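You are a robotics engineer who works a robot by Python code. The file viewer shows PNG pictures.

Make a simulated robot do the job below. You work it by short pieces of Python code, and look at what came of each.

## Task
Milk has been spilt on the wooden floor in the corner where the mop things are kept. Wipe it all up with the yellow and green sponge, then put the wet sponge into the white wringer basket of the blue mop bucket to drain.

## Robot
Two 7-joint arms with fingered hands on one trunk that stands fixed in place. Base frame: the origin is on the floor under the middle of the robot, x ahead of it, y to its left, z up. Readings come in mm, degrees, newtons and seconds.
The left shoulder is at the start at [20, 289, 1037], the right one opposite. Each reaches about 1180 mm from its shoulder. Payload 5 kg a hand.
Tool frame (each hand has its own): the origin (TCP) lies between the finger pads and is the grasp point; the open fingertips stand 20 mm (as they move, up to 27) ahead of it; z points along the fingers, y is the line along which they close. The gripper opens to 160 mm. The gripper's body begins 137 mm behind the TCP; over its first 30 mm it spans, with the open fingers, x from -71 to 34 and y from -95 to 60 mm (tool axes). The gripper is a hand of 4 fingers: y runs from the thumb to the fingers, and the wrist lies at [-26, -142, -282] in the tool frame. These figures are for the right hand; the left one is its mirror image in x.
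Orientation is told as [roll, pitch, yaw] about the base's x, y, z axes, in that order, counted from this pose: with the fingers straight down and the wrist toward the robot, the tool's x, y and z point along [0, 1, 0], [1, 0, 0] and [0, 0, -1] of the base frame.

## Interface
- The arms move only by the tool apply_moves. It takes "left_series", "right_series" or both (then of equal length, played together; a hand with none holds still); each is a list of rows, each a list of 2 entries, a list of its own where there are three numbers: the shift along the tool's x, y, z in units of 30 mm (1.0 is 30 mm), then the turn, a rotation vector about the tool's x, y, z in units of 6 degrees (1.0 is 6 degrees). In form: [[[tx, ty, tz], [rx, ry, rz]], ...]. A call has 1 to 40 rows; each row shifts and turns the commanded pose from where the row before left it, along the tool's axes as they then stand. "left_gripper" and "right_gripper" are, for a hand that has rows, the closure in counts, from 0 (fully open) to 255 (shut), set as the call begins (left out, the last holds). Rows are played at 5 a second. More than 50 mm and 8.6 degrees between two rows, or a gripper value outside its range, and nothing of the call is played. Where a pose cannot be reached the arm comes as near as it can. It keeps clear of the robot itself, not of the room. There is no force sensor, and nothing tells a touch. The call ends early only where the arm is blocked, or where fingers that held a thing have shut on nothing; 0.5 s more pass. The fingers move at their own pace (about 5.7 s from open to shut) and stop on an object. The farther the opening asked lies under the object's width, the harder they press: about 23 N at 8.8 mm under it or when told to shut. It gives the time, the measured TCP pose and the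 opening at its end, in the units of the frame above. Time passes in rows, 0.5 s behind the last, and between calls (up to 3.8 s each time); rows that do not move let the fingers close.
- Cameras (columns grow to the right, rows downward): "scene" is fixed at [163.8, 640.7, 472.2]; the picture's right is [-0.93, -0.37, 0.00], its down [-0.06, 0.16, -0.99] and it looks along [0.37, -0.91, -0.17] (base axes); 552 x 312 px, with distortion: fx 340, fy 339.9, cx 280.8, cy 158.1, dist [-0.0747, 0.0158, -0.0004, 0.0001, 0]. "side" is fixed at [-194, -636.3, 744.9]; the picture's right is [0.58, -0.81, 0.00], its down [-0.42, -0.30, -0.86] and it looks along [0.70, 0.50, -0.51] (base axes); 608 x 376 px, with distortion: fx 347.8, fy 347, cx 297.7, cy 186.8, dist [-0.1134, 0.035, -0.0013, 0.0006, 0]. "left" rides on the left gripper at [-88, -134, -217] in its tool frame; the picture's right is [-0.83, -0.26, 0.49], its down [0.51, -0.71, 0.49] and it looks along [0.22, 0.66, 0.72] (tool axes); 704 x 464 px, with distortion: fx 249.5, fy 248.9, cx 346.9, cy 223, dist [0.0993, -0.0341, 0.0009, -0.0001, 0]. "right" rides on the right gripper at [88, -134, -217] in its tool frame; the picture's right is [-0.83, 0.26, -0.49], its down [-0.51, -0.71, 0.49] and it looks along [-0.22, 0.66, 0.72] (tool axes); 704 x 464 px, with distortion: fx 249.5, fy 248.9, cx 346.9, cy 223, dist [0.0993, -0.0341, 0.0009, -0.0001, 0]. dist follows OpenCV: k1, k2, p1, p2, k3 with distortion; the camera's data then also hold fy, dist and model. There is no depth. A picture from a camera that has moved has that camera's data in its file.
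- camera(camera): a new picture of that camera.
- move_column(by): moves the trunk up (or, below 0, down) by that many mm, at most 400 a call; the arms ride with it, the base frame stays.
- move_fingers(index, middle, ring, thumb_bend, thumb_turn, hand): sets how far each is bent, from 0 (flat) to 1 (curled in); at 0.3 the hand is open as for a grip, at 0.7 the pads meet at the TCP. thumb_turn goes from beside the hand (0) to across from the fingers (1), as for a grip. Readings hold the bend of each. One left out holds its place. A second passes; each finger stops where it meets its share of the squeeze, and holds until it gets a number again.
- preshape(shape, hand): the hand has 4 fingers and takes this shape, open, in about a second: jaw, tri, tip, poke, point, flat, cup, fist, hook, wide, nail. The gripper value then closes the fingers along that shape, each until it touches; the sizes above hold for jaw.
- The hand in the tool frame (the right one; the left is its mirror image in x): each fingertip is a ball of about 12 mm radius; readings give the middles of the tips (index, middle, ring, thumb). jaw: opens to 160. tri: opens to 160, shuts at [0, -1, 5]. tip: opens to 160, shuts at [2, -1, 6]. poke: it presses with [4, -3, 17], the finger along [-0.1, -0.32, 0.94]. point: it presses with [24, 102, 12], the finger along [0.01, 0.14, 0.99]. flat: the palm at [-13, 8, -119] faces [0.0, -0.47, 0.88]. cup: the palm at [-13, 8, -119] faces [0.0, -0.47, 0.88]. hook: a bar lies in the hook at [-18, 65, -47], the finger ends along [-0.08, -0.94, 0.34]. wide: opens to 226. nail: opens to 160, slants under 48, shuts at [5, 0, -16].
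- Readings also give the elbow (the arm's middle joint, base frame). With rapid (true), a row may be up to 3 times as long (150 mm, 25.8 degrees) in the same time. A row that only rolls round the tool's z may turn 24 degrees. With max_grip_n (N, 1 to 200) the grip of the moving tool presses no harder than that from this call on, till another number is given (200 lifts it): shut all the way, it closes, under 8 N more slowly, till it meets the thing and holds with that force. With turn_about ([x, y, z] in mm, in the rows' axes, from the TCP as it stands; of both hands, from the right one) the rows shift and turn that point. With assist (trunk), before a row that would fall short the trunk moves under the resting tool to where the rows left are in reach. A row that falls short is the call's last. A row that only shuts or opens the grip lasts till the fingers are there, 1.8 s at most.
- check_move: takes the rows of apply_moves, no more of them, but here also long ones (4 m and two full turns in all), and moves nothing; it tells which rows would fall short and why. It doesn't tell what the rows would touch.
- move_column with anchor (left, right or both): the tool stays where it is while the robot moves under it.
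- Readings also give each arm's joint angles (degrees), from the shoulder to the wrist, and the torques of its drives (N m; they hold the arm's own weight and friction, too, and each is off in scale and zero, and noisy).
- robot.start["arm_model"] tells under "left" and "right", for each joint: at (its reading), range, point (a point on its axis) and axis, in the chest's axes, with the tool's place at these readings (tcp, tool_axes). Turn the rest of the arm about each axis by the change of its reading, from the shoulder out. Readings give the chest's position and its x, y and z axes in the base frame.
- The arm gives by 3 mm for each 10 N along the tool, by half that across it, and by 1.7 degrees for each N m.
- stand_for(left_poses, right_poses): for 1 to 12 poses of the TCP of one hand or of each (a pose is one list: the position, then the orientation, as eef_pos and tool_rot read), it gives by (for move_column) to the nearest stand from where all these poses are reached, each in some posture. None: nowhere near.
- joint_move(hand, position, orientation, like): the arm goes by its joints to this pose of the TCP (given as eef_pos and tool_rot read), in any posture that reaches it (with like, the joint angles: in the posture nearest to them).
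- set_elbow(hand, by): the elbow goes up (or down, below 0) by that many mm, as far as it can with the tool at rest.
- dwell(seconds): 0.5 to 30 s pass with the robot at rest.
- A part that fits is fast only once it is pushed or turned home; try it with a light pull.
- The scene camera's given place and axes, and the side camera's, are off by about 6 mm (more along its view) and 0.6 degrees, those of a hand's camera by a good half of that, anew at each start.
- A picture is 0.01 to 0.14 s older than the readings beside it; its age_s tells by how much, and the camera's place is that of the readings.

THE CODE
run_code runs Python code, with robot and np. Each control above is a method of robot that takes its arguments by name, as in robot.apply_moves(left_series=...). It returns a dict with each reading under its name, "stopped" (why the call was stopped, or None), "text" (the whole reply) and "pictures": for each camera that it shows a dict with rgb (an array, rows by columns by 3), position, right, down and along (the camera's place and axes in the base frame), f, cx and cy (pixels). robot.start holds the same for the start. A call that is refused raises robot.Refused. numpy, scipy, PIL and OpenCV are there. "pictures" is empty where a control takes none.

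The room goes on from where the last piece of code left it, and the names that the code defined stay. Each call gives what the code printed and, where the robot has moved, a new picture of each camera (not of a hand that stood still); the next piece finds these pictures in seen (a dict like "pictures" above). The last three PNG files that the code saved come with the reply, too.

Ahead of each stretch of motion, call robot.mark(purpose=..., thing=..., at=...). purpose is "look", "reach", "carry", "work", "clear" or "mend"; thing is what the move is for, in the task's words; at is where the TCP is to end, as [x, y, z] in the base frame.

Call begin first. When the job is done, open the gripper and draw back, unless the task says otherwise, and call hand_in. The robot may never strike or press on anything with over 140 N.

Request:
begin()

```text
The code runs in /workdir/runs/start0.
time_s: 0.0
left_eef_pos: [686.5, -93.1, 544.7]
left_tool_rot: [0.0, 0.1, 0.0]
left_opening: 159.7
left_shape: jaw
left_bend: [0.3, 0.3, 0.3, 0.3, 0.97]
left_fingertips: [[-11.6, 91.2, 4.8], [19.7, 92.2, 6.7], [47.7, 92.7, -0.1], [0.3, -93.1, 2.8]]
left_joint angles: [103.3, -4.7, 44.7, 89.6, 58.8, 50.9, -64.2]
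left_joint torques: [48.43, -5.53, 15.76, -11.02, -1.91, 0.48, 1.0]
left_elbow: [457.6, 231.0, 1116.9]
right_eef_pos: [331.6, -499.8, 500.2]
right_tool_rot: [0.2, 0.1, 0.0]
right_opening: 159.8
right_shape: jaw
right_bend: [0.3, 0.3, 0.3, 0.3, 0.97]
right_fingertips: [[10.1, 91.1, 5.1], [-19.1, 91.2, 6.1], [-47.3, 93.9, 0.5], [-0.1, -92.6, 2.9]]
right_joint angles: [115.9, 35.9, -29.4, 137.1, -40.0, 64.9, -10.2]
right_joint torques: [24.24, -10.45, -2.19, 4.61, -0.95, 3.79, 0.29]
right_elbow: [349.4, -565.9, 1164.4]
trunk travel left (down, up): [-39.0, 651.0]
chest position: [5.5, -4.3, 1035.1]
chest axes: [[1.0, 0.0, -0.0067], [0.0, 1.0, 0.0036], [0.0067, -0.0036, 1.0]]
at 0 s; pictures: scene, right, left, side
```

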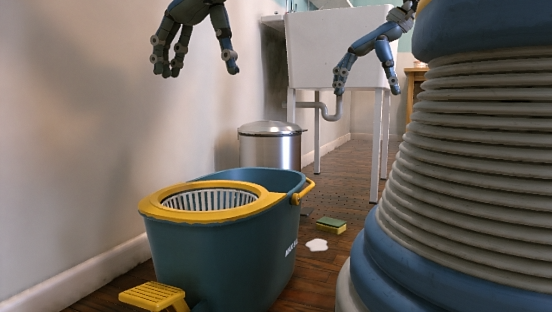

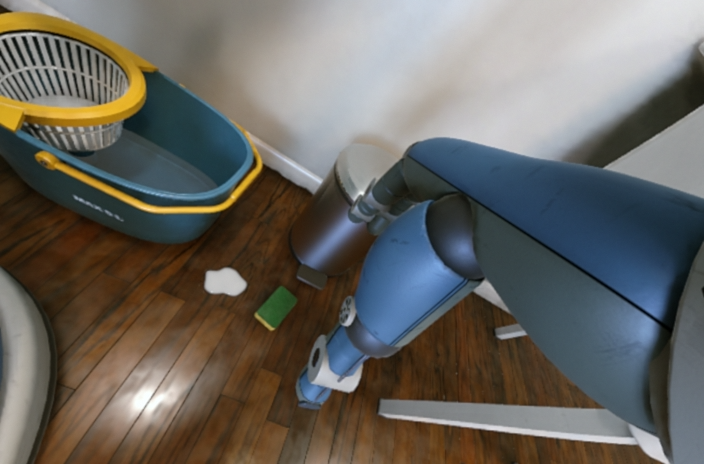

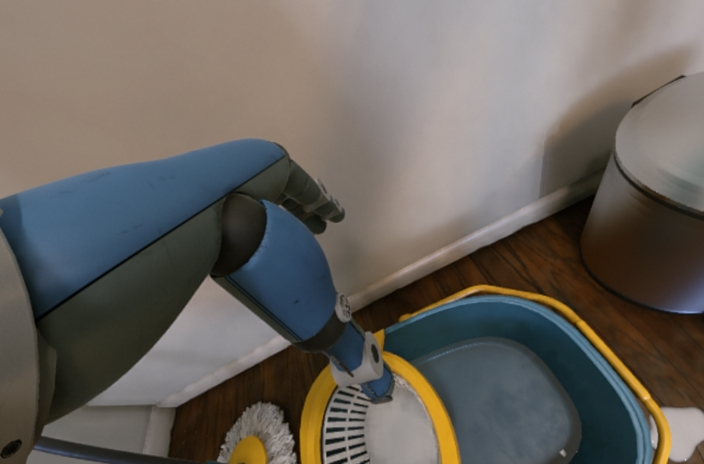

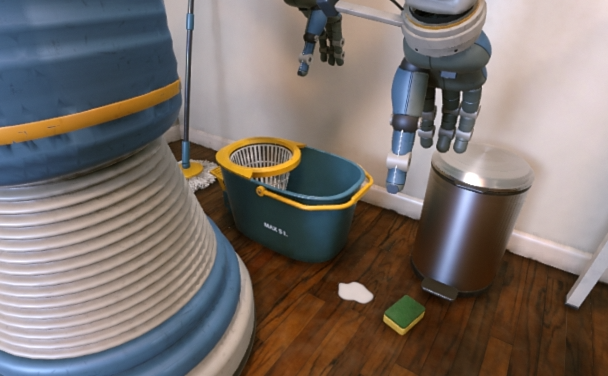

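```python
import cv2, json
from PIL import Image
S=robot.start
print(S.keys())
P=S['pictures']
for k,v in P.items():
    print(k,{a:(b if a!='rgb' else b.shape) for a,b in v.items()})
print(S['arm_model'])
def crop(p,x0,y0,x1,y1,s,name,grid=None):
    im=p['rgb'][y0:y1,x0:x1]
    im=cv2.resize(im,None,fx=s,fy=s,interpolation=cv2.INTER_CUBIC)
    if grid:
        im=im.copy()
        for x in range((x0//grid+1)*grid,x1,grid):
            X=int((x-x0+.5)*s); cv2.line(im,(X,0),(X,8),(255,255,0),1); cv2.putText(im,str(x),(X-12,20),0,0.4,(255,255,0),1)
        for y in range((y0//grid+1)*grid,y1,grid):
            Y=int((y-y0+.5)*s); cv2.line(im,(0,Y),(8,Y),(255,255,0),1); cv2.putText(im,str(y),(10,Y+4),0,0.4,(255,255,0),1)
    Image.fromarray(im).save(name)
crop(P['side'],320,260,460,350,8,'a.png',10)
crop(P['right'],190,250,330,345,8,'b.png',10)
crop(P['scene'],280,195,380,270,10,'c.png',10)
```

```text
dict_keys(['stopped', 'text', 'time_s', 'left_eef_pos', 'left_tool_rot', 'left_opening', 'left_shape', 'left_bend', 'left_fingertips', 'left_joint angles', 'left_joint torques', 'left_elbow', 'right_eef_pos', 'right_tool_rot', 'right_opening', 'right_shape', 'right_bend', 'right_fingertips', 'right_joint angles', 'right_joint torques', 'right_elbow', 'trunk travel left (down, up)', 'chest position', 'chest axes', 'pictures', 'arm_model'])
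scene {'position': array([163.8, 640.7, 472.2]), 'right': array([-0.9275, -0.3739,  0.    ]), 'down': array([-0.0642,  0.1591, -0.9852]), 'along': array([ 0.3684, -0.9137, -0.1716]), 'f': 340.0, 'cx': 280.8, 'cy': 158.1, 'fy': 339.9, 'dist': array([-0.0747,  0.0158, -0.0004,  0.0001,  0.    ]), 'model': 'radial', 'age_s': 0.109, 'rgb': (312, 552, 3)}
right {'position': array([ 198.7, -413.4,  717.8]), 'right': array([ 0.2586, -0.8358,  0.4843]), 'down': array([-0.7093, -0.5047, -0.4921]), 'along': array([ 0.6556, -0.2162, -0.7234]), 'f': 249.5, 'cx': 346.9, 'cy': 223.0, 'fy': 248.9, 'dist': array([ 0.0993, -0.0341,  0.0009, -0.0001,  0.    ]), 'model': 'radial', 'age_s': 0.11, 'rgb': (464, 704, 3)}
left {'position': array([ 552.8, -181.1,  762.6]), 'right': array([-0.2605, -0.8337, -0.4869]), 'down': array([-0.7099,  0.5072, -0.4886]), 'along': array([ 0.6543,  0.2184, -0.724 ]), 'f': 249.5, 'cx': 346.9, 'cy': 223.0, 'fy': 248.9, 'dist': array([ 0.0993, -0.0341,  0.0009, -0.0001,  0.    ]), 'model': 'radial', 'age_s': 0.136, 'rgb': (464, 704, 3)}
side {'position': array([-194. , -636.3,  744.9]), 'right': array([ 0.5823, -0.813 ,  0.    ]), 'down': array([-0.4162, -0.2981, -0.859 ]), 'along': array([ 0.6984,  0.5002, -0.5119]), 'f': 347.8, 'cx': 297.7, 'cy': 186.8, 'fy': 347.0, 'dist': array([-0.1134,  0.035 , -0.0013,  0.0006,  0.    ]), 'model': 'radial', 'age_s': 0.118, 'rgb': (376, 608, 3)}
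{'left': {'at': [103.27, -4.65, 44.69, 89.64, 58.78, 50.94, -64.25], 'range': [[-66.0, 170.0], [-23.0, 147.0], [-147.0, 147.0], [2.0, 144.0], [-164.0, 164.0], [-115.0, 115.0], [-172.0, 172.0]], 'point': [[13.0, 212.0, 0.3], [13.0, 292.8, 0.0], [143.0, 282.0, 31.6], [450.1, 232.5, 81.0], [499.2, 136.9, -3.2], [532.5, -60.7, -199.8], [566.1, -61.0, -243.3]], 'axis': [[0.0, -1.0, 0.0036], [-0.2361, 0.0035, 0.9717], [-0.9685, 0.0803, -0.2356], [0.2221, 0.7062, -0.6723], [-0.1185, 0.7039, 0.7003], [0.7125, -0.431, 0.5537], [-0.6116, 0.0053, 0.7911]], 'slides': [False, False, False, False, False, False, False], 'tcp': [678.4, -89.0, -479.7], 'tool_axes': [[0.0002, 1.0, -0.0066], [0.9999, -0.0001, 0.0124], [0.0124, -0.0066, -0.9999]]}, 'right': {'at': [115.91, 35.91, -29.44, 137.09, -39.99, 64.88, -10.2], 'range': [[-66.0, 170.0], [-23.0, 147.0], [-147.0, 147.0], [2.0, 144.0], [-164.0, 164.0], [-115.0, 115.0], [-172.0, 172.0]], 'point': [[13.0, -204.5, 1.8], [13.0, -285.3, 2.0], [110.4, -363.9, 50.5], [342.1, -561.0, 132.0], [303.7, -564.4, 1.0], [178.8, -520.8, -246.6], [212.4, -521.0, -290.1]], 'axis': [[0.0, -1.0, 0.0036], [0.4429, -0.0032, -0.8966], [0.7261, -0.5853, 0.3608], [0.6757, 0.7045, -0.2169], [-0.4451, 0.1554, -0.8819], [-0.14, -0.9848, -0.1029], [0.6118, -0.0043, -0.791]], 'slides': [False, False, False, False, False, False, False], 'tcp': [324.7, -495.9, -526.8], 'tool_axes': [[-0.0001, 1.0, -0.0055], [0.9999, 0.0002, 0.0126], [0.0126, -0.0055, -0.9999]]}}
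at 0 s; pictures: a.png, b.png, c.png
```

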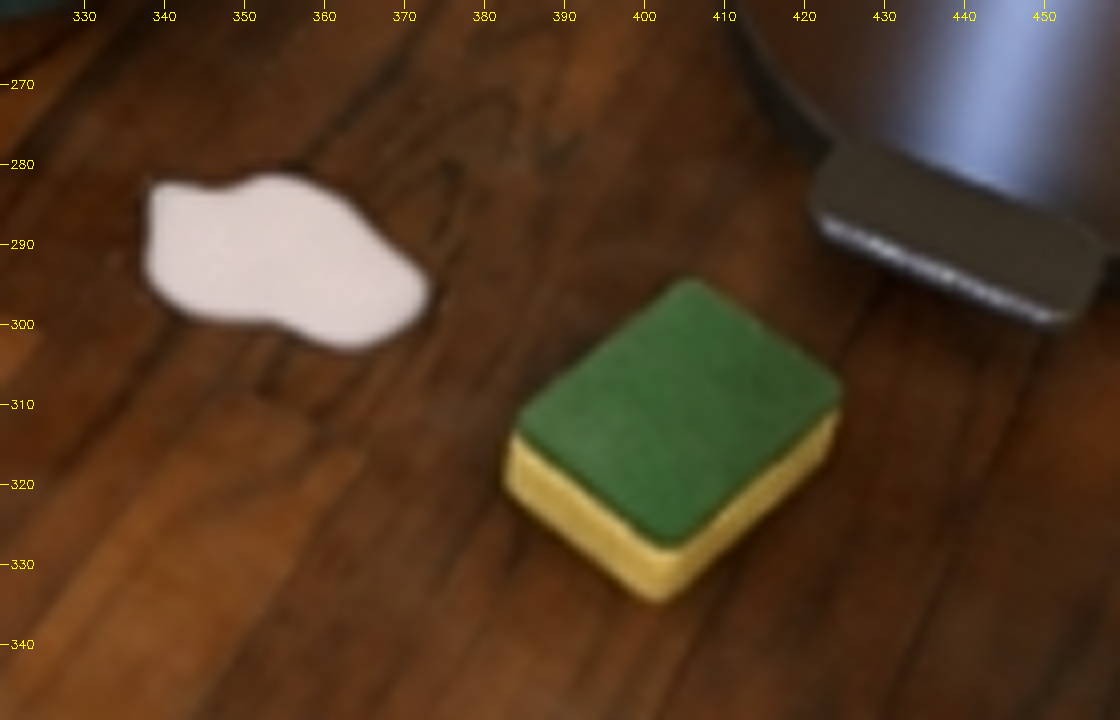

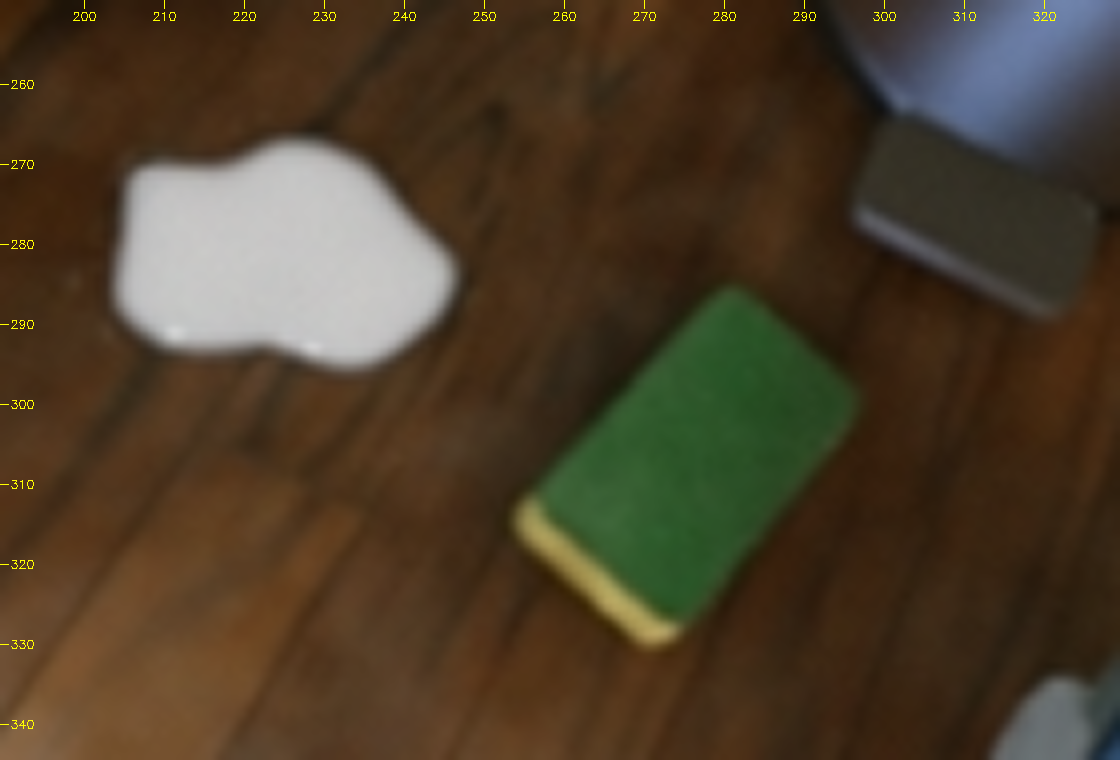

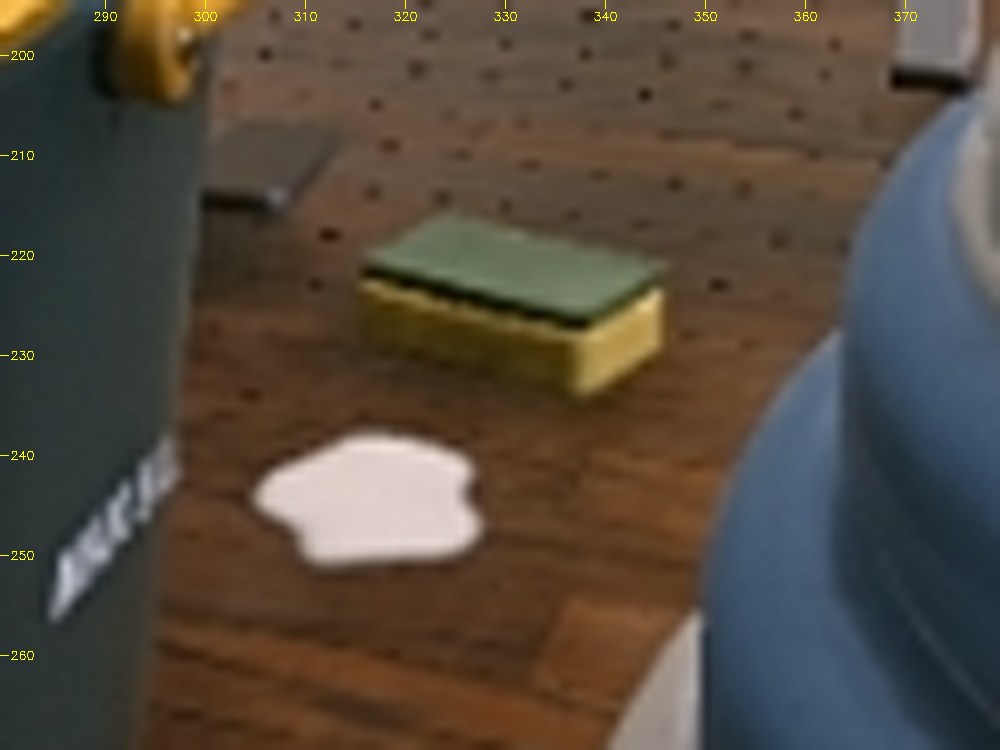

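```python
from scipy.spatial.transform import Rotation as Rot
from scipy.optimize import least_squares
np.set_printoptions(precision=1,suppress=True,linewidth=150)
def KD(p): return np.array([[p['f'],0,p['cx']],[0,p['fy'],p['cy']],[0,0,1.]]),np.array(p['dist'],float)
def RC(p): return np.array([p['right'],p['down'],p['along']],float)
def ray(p,u,v):
    K,D=KD(p); n=cv2.undistortPointsIter(np.array([[[u,v]]],float),K,D,None,None,(3,50,1e-8))[0,0]
    d=RC(p).T@np.array([n[0],n[1],1]); return np.array(p['position'],float),d/np.linalg.norm(d)
def onz(p,u,v,z=0):
    o,d=ray(p,u,v); return o+d*(z-o[2])/d[2]
def proj(p,X):
    X=np.atleast_2d(np.array(X,float)); K,D=KD(p); c=(X-p['position'])@RC(p).T
    return cv2.projectPoints(c,np.zeros(3),np.zeros(3),K,D)[0][:,0]
def tri(obs):
    A=np.zeros((3,3));b=np.zeros(3)
    for p,u,v in obs:
        o,d=ray(p,u,v);M=np.eye(3)-np.outer(d,d);A+=M;b+=M@o
    X=np.linalg.solve(A,b); return X,[ (proj(p,X)[0]-[u,v]).round(1) for p,u,v in obs]
sd,rt,sc,lf=P['side'],P['right'],P['scene'],P['left']
def cA(x,y):return 320+x/8-.5,260+y/8-.5
def cB(x,y):return 190+x/8-.5,250+y/8-.5
def cC(x,y):return 280+x/10-.5,195+y/10-.5
cs={'farleft':((690,272),(733,279),(357,266)),'farright':((852,387),(866,398),(450,212)),'nearright':((668,549),(684,630),(672,263)),'nearleft':((508,423),(530,496),(585,317))}
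for k,(a,b,c) in cs.items():
    print(k,tri([(sd,*cA(*a)),(rt,*cB(*b)),(sc,*cC(*c))]))
    print('  ',onz(sd,*cA(*a),30),onz(rt,*cB(*b),30),onz(sc,*cC(*c),30))
print('bottom',onz(sd,*cA(656,607)),onz(sd,*cA(500,483)),onz(sc,*cC(583,399)),onz(rt,*cB(508,520)),onz(rt,*cB(653,655)))
def milk(p,box):
    x0,y0,x1,y1=box; im=p['rgb'][y0:y1,x0:x1]; im=cv2.resize(im,None,fx=4,fy=4,interpolation=cv2.INTER_CUBIC)
    m=(im.min(2)>120).astype(np.uint8); c=max(cv2.findContours(m,0,1)[0],key=cv2.contourArea)[:,0]
    return np.array([onz(p,x0+(u+.5)/4-.5,y0+(v+.5)/4-.5,1) for u,v in c])
M={'side':milk(sd,(330,275,380,310)),'right':milk(rt,(198,260,252,300)),'scene':milk(sc,(302,236,332,255))}
for k,m in M.items(): print(k,m.min(0),m.max(0),m.mean(0),cv2.contourArea(m[:,:2].astype(np.float32)))
def ortho(p,z=0,x0=200,x1=950,y0=-750,y1=350,s=1):
    xs=np.arange(x1,x0,-1/s);ys=np.arange(y1,y0,-1/s)
    X,Y=np.meshgrid(xs,ys,indexing='ij');G=np.stack([X,Y,np.full_like(X,z)],-1).reshape(-1,3)
    c=(G-p['position'])@RC(p).T; n=c[:,:2]/np.maximum(c[:,2:],1e-3); r2=(n**2).sum(1); k1,k2,p1,p2,_=p['dist']
    f=1+k1*r2+k2*r2**2
    u=p['f']*(n[:,0]*f+2*p1*n[:,0]*n[:,1]+p2*(r2+2*n[:,0]**2))+p['cx']; v=p['fy']*(n[:,1]*f+p1*(r2+2*n[:,1]**2)+2*p2*n[:,0]*n[:,1])+p['cy']
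    u[r2>3.2]=-1
    im=cv2.remap(p['rgb'],u.reshape(X.shape).astype(np.float32),v.reshape(X.shape).astype(np.float32),cv2.INTER_CUBIC)
    g=100 if s<2 else 50
    for x in range((x0//g+1)*g,x1,g): cv2.line(im,(0,int((x1-x)*s)),(5000,int((x1-x)*s)),(0,255,255),1); cv2.putText(im,str(x),(2,int((x1-x)*s)-2),0,.45,(255,255,0),1)
    for y in range((y0//g+1)*g,y1,g): cv2.line(im,(int((y1-y)*s),0),(int((y1-y)*s),5000),(0,255,255),1); cv2.putText(im,str(y),(int((y1-y)*s)+2,12),0,.45,(255,255,0),1)
    return im
Image.fromarray(ortho(rt)).save('a.png');Image.fromarray(ortho(sd)).save('b.png');Image.fromarray(ortho(lf)).save('c.png')
```

```text
farleft (array([ 490.3, -500.4,   33.4]), [array([-0.3, -0.2]), array([0.1, 0.8]), array([-0.5, -0.1])])
   [ 493.7 -500.7   30. ] [ 493.6 -499.6   30. ] [ 490.7 -508.3   30. ]
farright (array([ 471.9, -561.4,   35.8]), [array([-0.6, -0.6]), array([0.4, 1.3]), array([-0.6,  0. ])])
   [ 476.4 -562.9   30. ] [ 476.9 -560.2   30. ] [ 473.9 -578.2   30. ]
nearright (array([ 381.6, -536.3,   35.5]), [array([-0. , -0.9]), array([-0.1,  1.5]), array([-0.5,  0.2])])
   [ 383.7 -536.6   30. ] [ 386.3 -535.9   30. ] [ 383.1 -553.6   30. ]
nearleft (array([ 399.4, -475.1,   34.1]), [array([-0.3, -1. ]), array([0.3, 1.3]), array([-0.3,  0.3])])
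   [ 400.5 -476.    30. ] [ 403.  -473.4   30. ] [ 401.1 -488.4   30. ]
bottom [ 385.4 -537.5   -0. ] [ 401.6 -477.3    0. ] [ 400.4 -486.5    0. ] [ 402.7 -473.5    0. ] [ 384.1 -535.4    0. ]
side [ 407.  -423.5    1. ] [ 482.4 -321.9    1. ] [ 444.3 -372.5    1. ] 5228.4897753074765
right [ 408.7 -420.1    1. ] [ 485.  -317.2    1. ] [ 445.9 -367.     1. ] 5318.742752361111
scene [ 407.1 -427.5    1. ] [ 482.9 -324.3    1. ] [ 444.8 -375.4    1. ] 5305.119828348048
at 0 s; pictures: a.png, b.png, c.png
```

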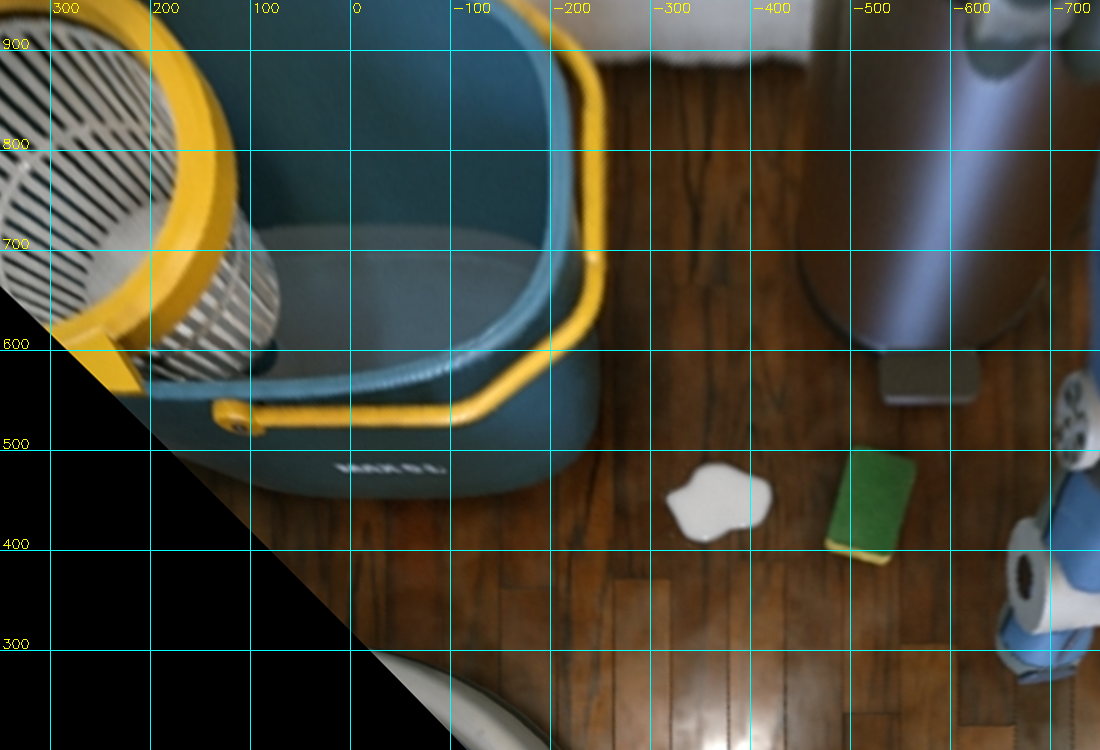

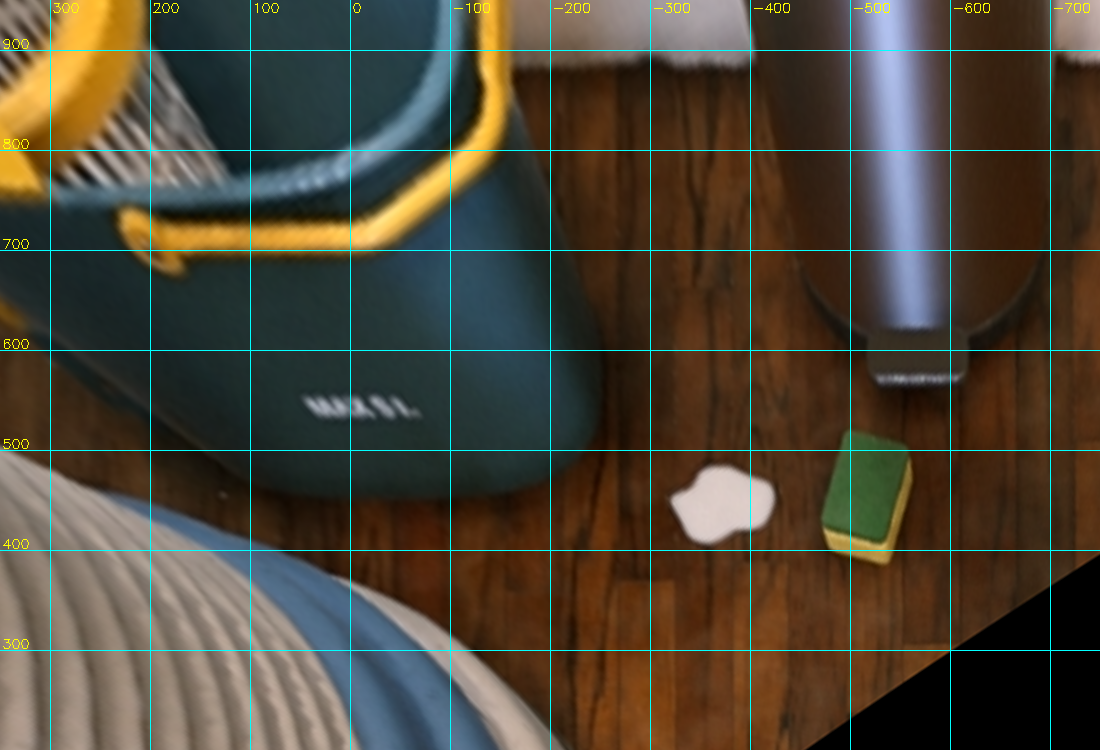

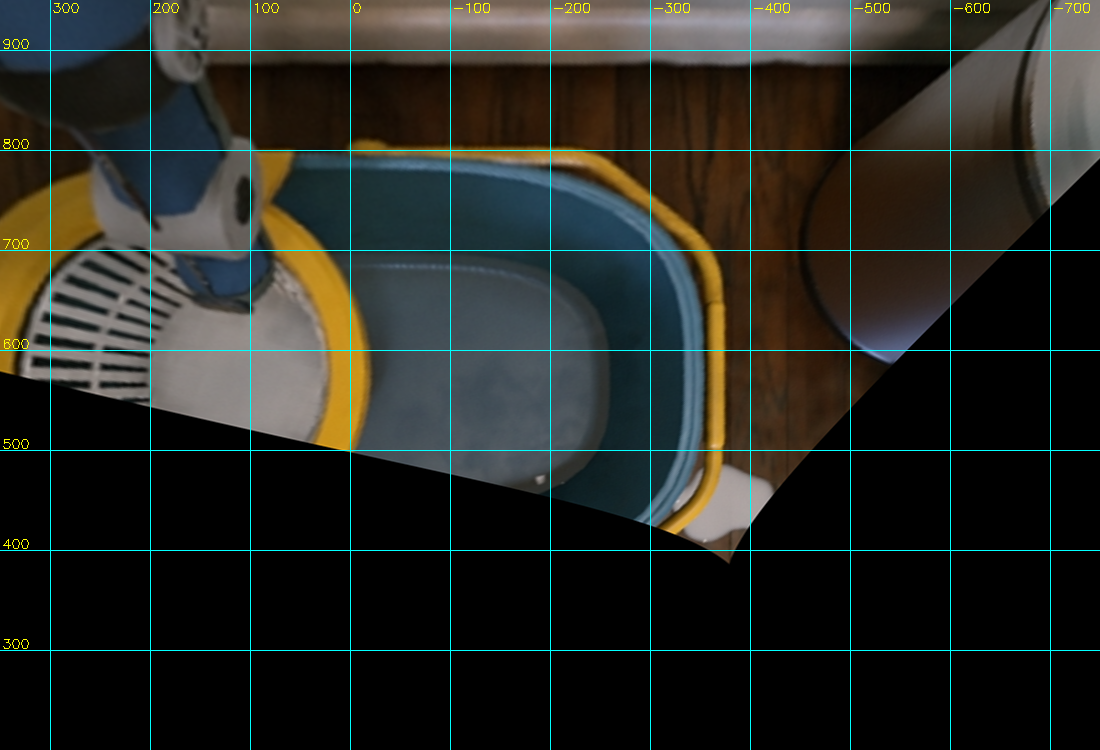

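```python
crop(sd,200,120,390,275,6,'a.png',10)
crop(rt,0,0,280,255,4,'b.png',20)
crop(sc,110,110,330,312,5,'c.png',10)
```

```text
at 0 s; pictures: a.png, b.png, c.png
```

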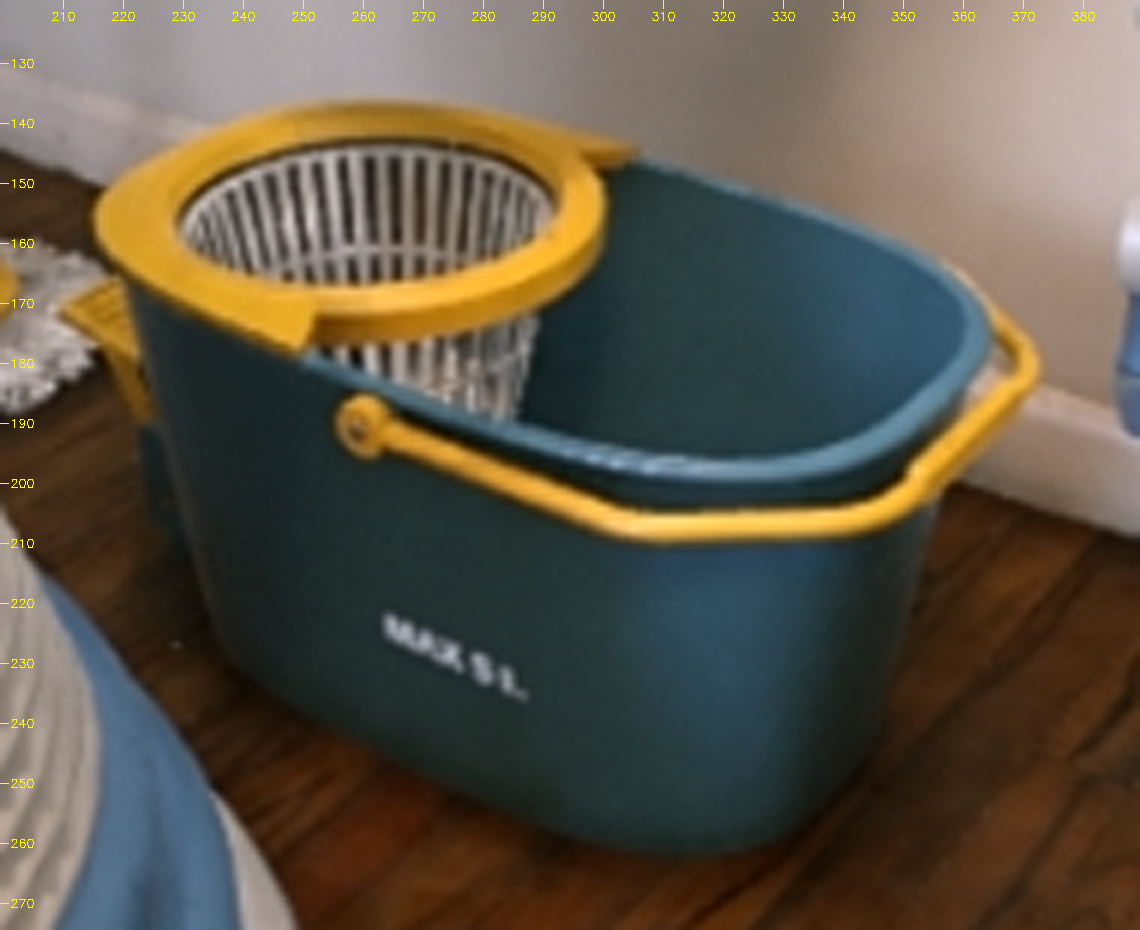

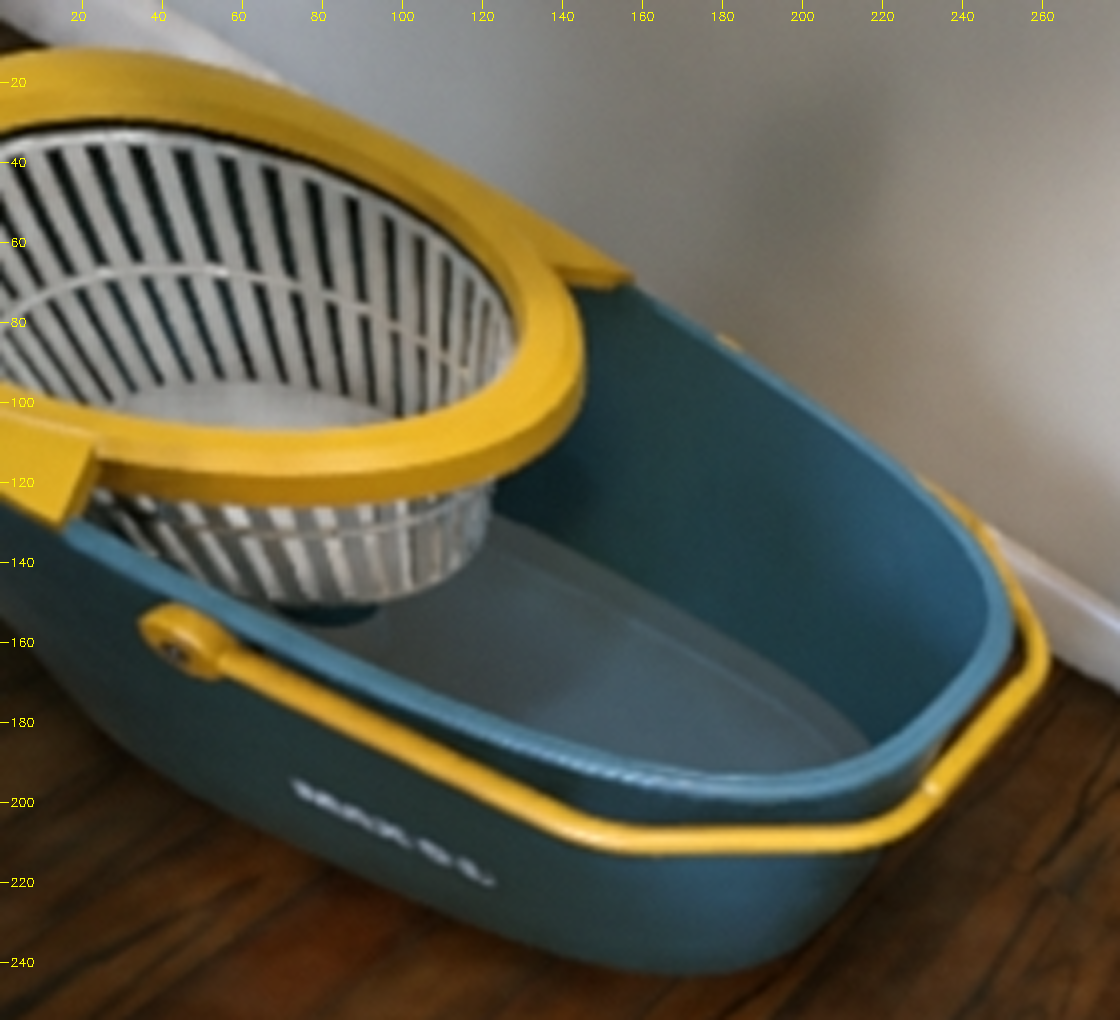

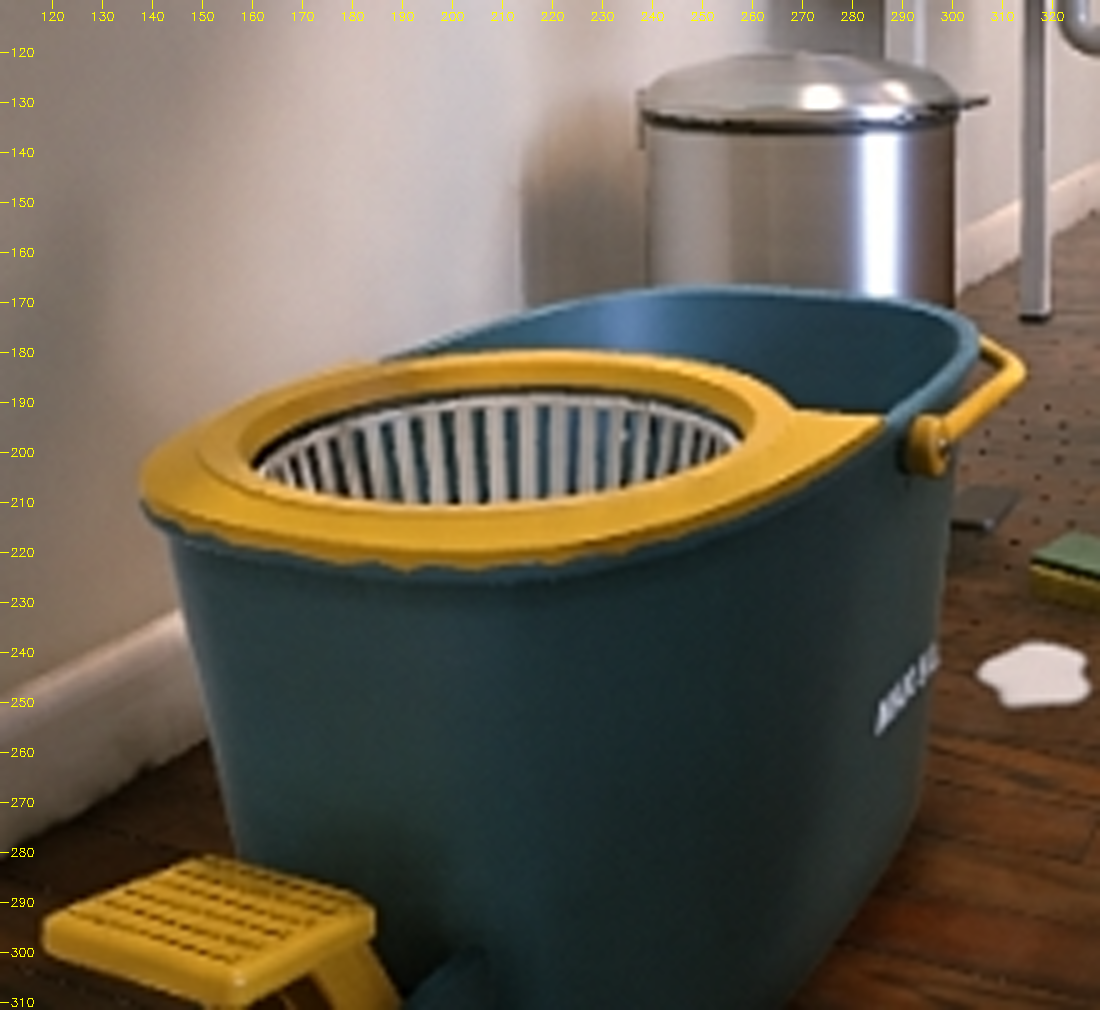

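```python
def dA(x,y):return 200+x/6-.5,120+y/6-.5
def dB(x,y):return x/4-.5,y/4-.5
def dC(x,y):return 110+x/5-.5,110+y/5-.5
print('pivot',tri([(sd,*dA(357,428)),(rt,*dB(176,652)),(sc,*dC(942,449))]))
print('collar corner',tri([(sd,*dA(303,352)),(rt,*dB(62,524)),(sc,*dC(887,417))]))
print('collar corner top',tri([(sd,*dA(315,313)),(rt,*dB(95,447)),(sc,*dC(795,409))]))
print('far corner',tri([(sd,*dA(637,150)),(rt,*dB(634,277)),(sc,*dC(350,361))]))
print('handle bend',tri([(sd,*dA(635,527)),(rt,*dB(608,838))]))
print('handle bend2',tri([(sd,*dA(870,519)),(rt,*dB(880,833))]))
print('handle bend3',tri([(sd,*dA(1030,365)),(rt,*dB(1040,660))]))
def fitcirc(obs,x0):
    def f(q):
        return [np.linalg.norm(onz(p,u,v,q[2])[:2]-q[:2])-q[3] for p,u,v in obs]
    r=least_squares(f,x0);return r.x,np.array(r.fun)
obs=[(sd,*dA(*a)) for a in [(183,228),(230,185),(300,157),(390,146),(480,155),(535,183),(554,212)]]+[(rt,*dB(*a)) for a in [(10,147),(120,134),(250,152),(380,203),(470,270),(513,335)]]+[(sc,*dC(*a)) for a in [(262,465),(330,428),(420,405),(540,396),(650,404),(730,430)]]
print('basket rim',fitcirc(obs,[570,50,260,95]))
obs=[(sd,*dA(*a)) for a in [(200,262),(260,281),(350,285),(450,272),(530,240)]]+[(rt,*dB(*a)) for a in [(10,385),(150,422),(300,430),(440,408),(505,370)]]+[(sc,*dC(*a)) for a in [(280,488),(400,505),(520,502),(640,484),(725,454)]]
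print('collar inner',fitcirc(obs,[570,50,280,95]))
crop(lf,280,270,704,464,3,'a.png',20)
crop(sd,380,120,608,320,5,'b.png',20)
crop(rt,270,120,704,464,3,'c.png',20)
```

```text
pivot (array([409.8, -71.2, 245.3]), [array([-0.3, -0.6]), array([0.5, 1.8]), array([-0.6, -0.1])])
collar corner (array([421.1, -29.9, 269.4]), [array([-0.2, -1.4]), array([0.7, 3. ]), array([-0.6,  0.3])])
collar corner top (array([454. ,  -9.8, 272.2]), [array([ 0.3, -2.2]), array([0.3, 2.5]), array([0.3, 1.4])])
far corner (array([705.5, -25.9, 268.2]), [array([ 0.2, -0.9]), array([-0.2,  1.1]), array([-0. ,  0.4])])
handle bend (array([ 426.6, -215.3,  236. ]), [array([-0.3, -0.1]), array([0.6, 0.1])])
handle bend2 (array([ 493.1, -294.5,  234.5]), [array([-0.3, -0. ]), array([0.4, 0. ])])
handle bend3 (array([ 646.6, -298.1,  242.2]), [array([-0.2,  0. ]), array([0.2, 0. ])])
basket rim (array([563. ,  49.9, 257.7, 100. ]), array([ 1. , -7.5, -7.5, -5.9, -2.3, -3.1, -1.8,  5.7,  6.3,  6. ,  3. , -0.9, -1.3,  2.8,  0.1,  2.3,  0.9,  0.4,  1.6]))
collar inner (array([561.5,  53.5, 272.1, 105. ]), array([ 6.6,  6.9,  3.4,  2.8,  3.1, -4.2, -3.7, -5. , -3.3, -0.4,  3. , -1.1, -3.4, -3.2, -1.4]))
at 0 s; pictures: a.png, b.png, c.png
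```

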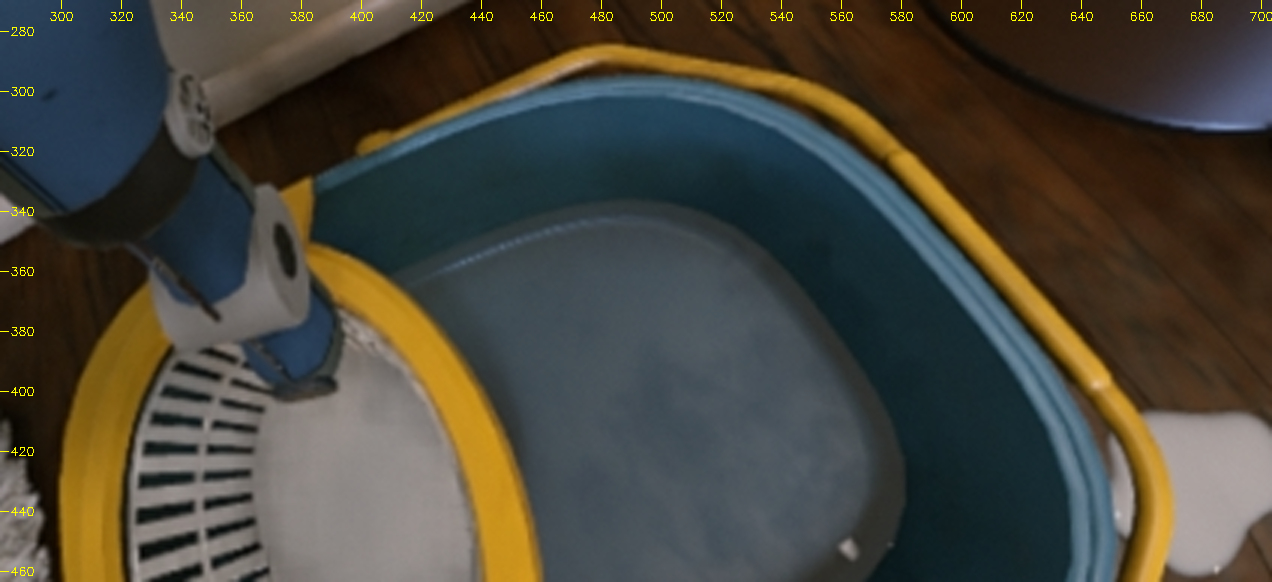

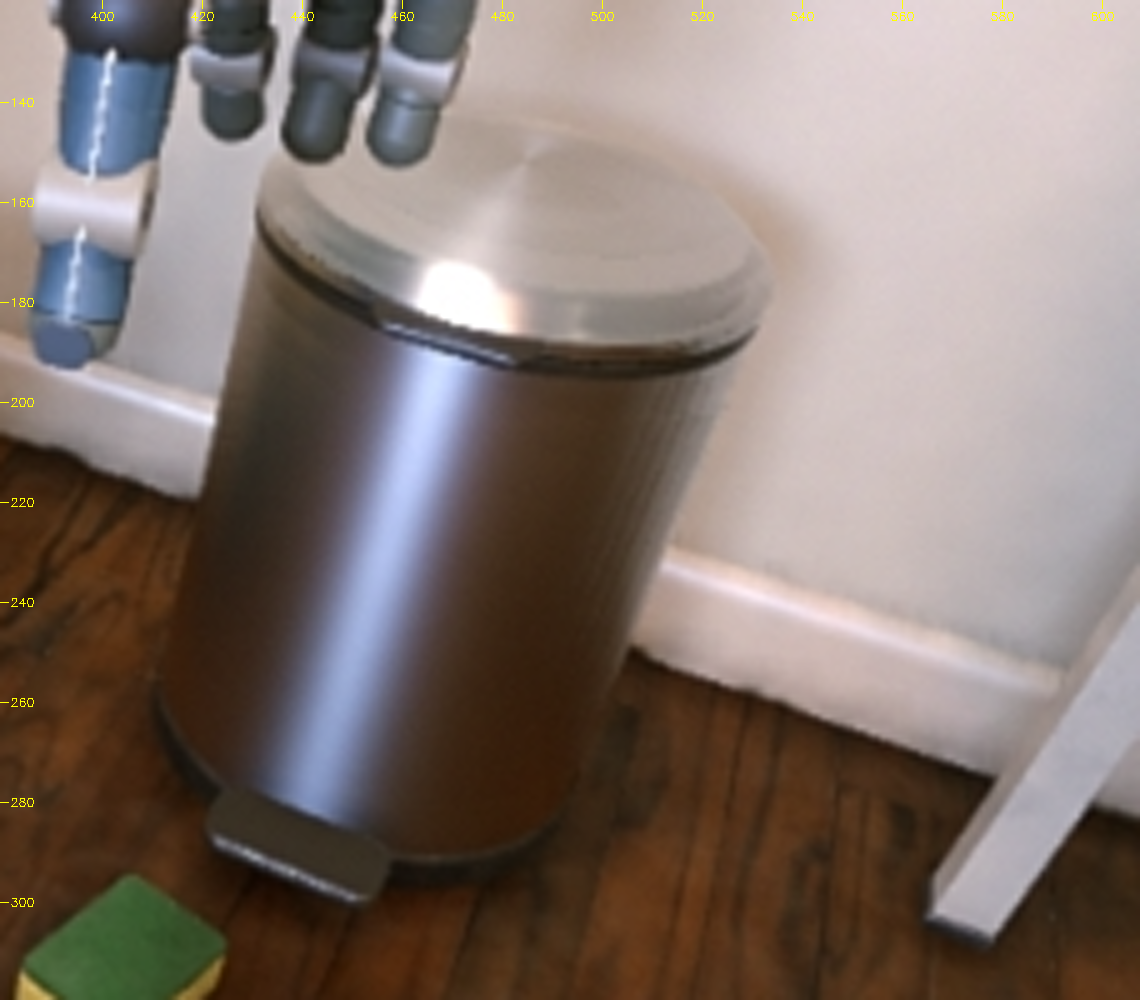

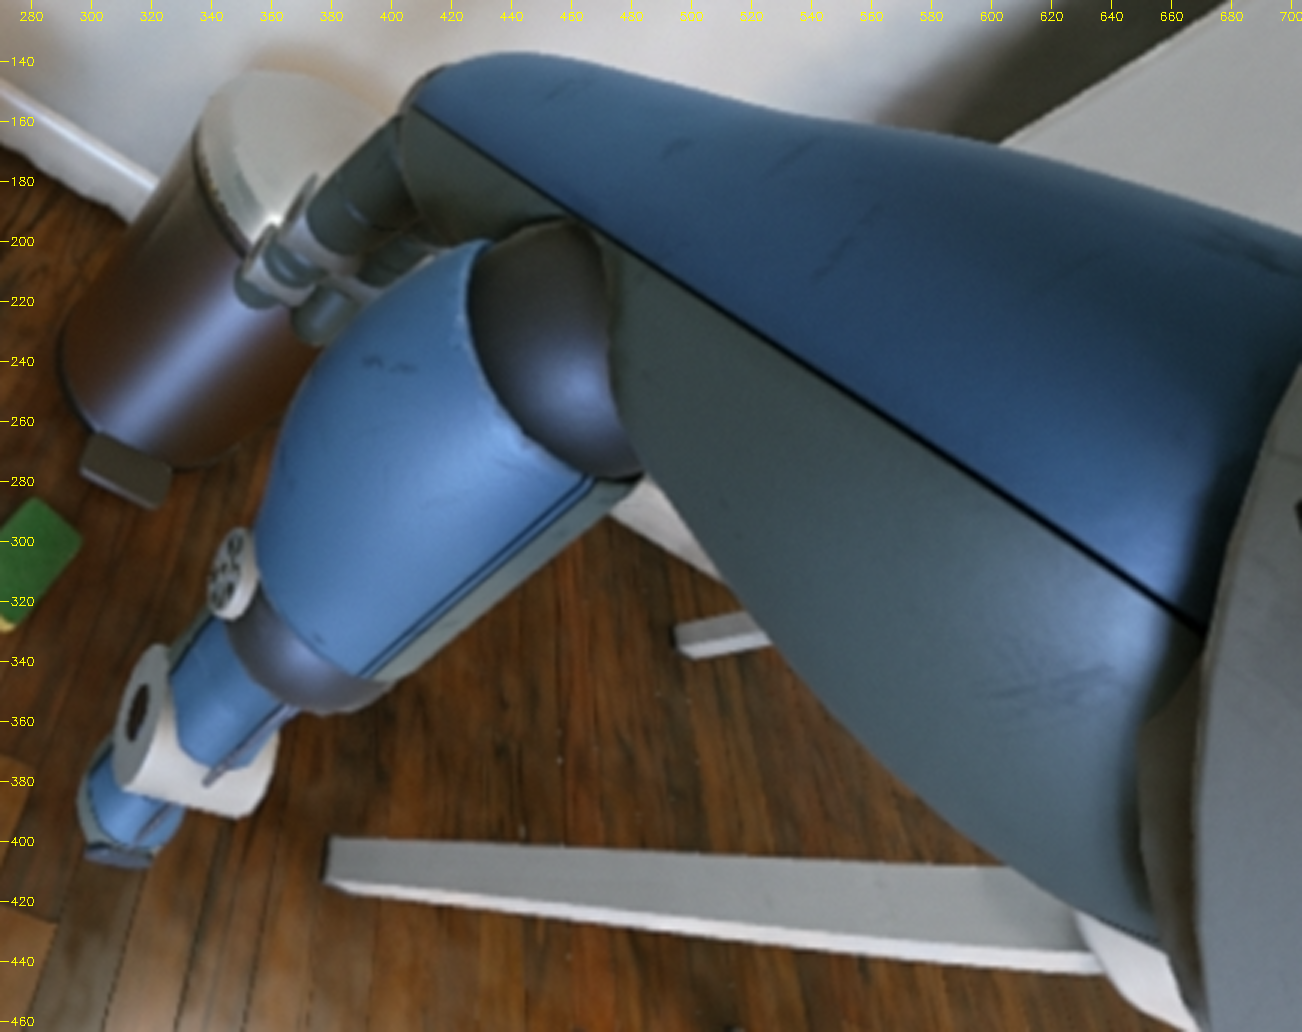

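```python
def eA(x,y):return 280+x/3-.5,270+y/3-.5
def eB(x,y):return 380+x/5-.5,120+y/5-.5
def eC(x,y):return 270+x/3-.5,120+y/3-.5
obs=[(lf,*eA(*a)) for a in [(268,402),(256,440),(253,480),(257,530),(270,575)]]+[(rt,*dB(*a)) for a in [(115,402),(165,386),(230,380),(300,387),(380,408)]]
f=lambda q:[np.linalg.norm(onz(p,u,v,q[0])[:2]-[563,51])-q[1] for p,u,v in obs]
r=least_squares(f,[150,70]);print('bottom',r.x,r.fun)
print(fitcirc(obs,[563,51,150,70]))
obs=[(lf,*eA(*a)) for a in [(180,350),(145,410),(128,480),(128,560)]]+[(rt,*dB(*a)) for a in [(10,147),(120,134),(250,152),(380,203),(470,270),(513,335)]]+[(sc,*dC(*a)) for a in [(262,465),(330,428),(420,405),(540,396),(650,404),(730,430)]]
print('rim',fitcirc(obs,[563,51,250,100]))
print('pedal',tri([(sd,*eB(208,835)),(rt,*eC(80,470))]),tri([(sd,*eB(370,905)),(rt,*eC(158,510))]))
print('lid tab',tri([(sd,*eB(450,345)),(sc,*dC(985,100))]))
print('lid top',tri([(sd,*eB(530,155)),(sc,*dC(800,50))]))
print('sink legs',onz(rt,*eC(325,880)),onz(rt,*eC(330,838)),onz(sd,*eB(930,920)),onz(sd,*eB(990,945)),onz(rt,*eC(680,650)))
print('base',[onz(rt,u,v,20) for u,v in [(0,268),(40,305),(57,360),(45,440)]])
crop(sc,240,0,460,220,5,'a.png',20)
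```

```text
bottom [139.7  82.9] [ 1.5  1.  -0.3 -0.7 -1.6 -1.   0.   0.6  0.1  0.5]
(array([566.5,  53.5, 139.2,  79.9]), array([ 0.4,  0.2, -0.6, -0.1, -0. ,  0.2,  0.3,  0.3, -0.6, -0. ]))
rim (array([561.4,  54.6, 258. , 103.7]), array([ 2.1,  3.3,  2.6,  0. , -2.9, -1.3,  0.3, -0.2, -1.7, -0.6, -2. , -2.4,  1.5,  1.1,  0.3, -0.1]))
pedal (array([ 531.9, -527.5,   39. ]), [array([-0.3,  0. ]), array([ 0.3, -0. ])]) (array([ 533. , -616.2,   37.6]), [array([-0.3,  0.1]), array([ 0.3, -0. ])])
lid tab (array([ 548.7, -571.6,  359. ]), [array([ 0.1, -0.4]), array([0.1, 0.2])])
lid top (array([ 699.4, -570.3,  393.8]), [array([-0.,  0.]), array([-0., -0.])])
sink legs [ 317.1 -892.1    0. ] [ 347.8 -891.4   -0. ] [ 737.  -889.5    0. ] [ 735.3 -919.4    0. ] [  737.2 -1409.2     0. ]
base [array([296.5, -31.8,  20. ]), array([ 268.2, -126.5,   20. ]), array([ 204.7, -213.2,   20. ]), array([ 108.2, -279.8,   20. ])]
at 0 s; pictures: a.png
```

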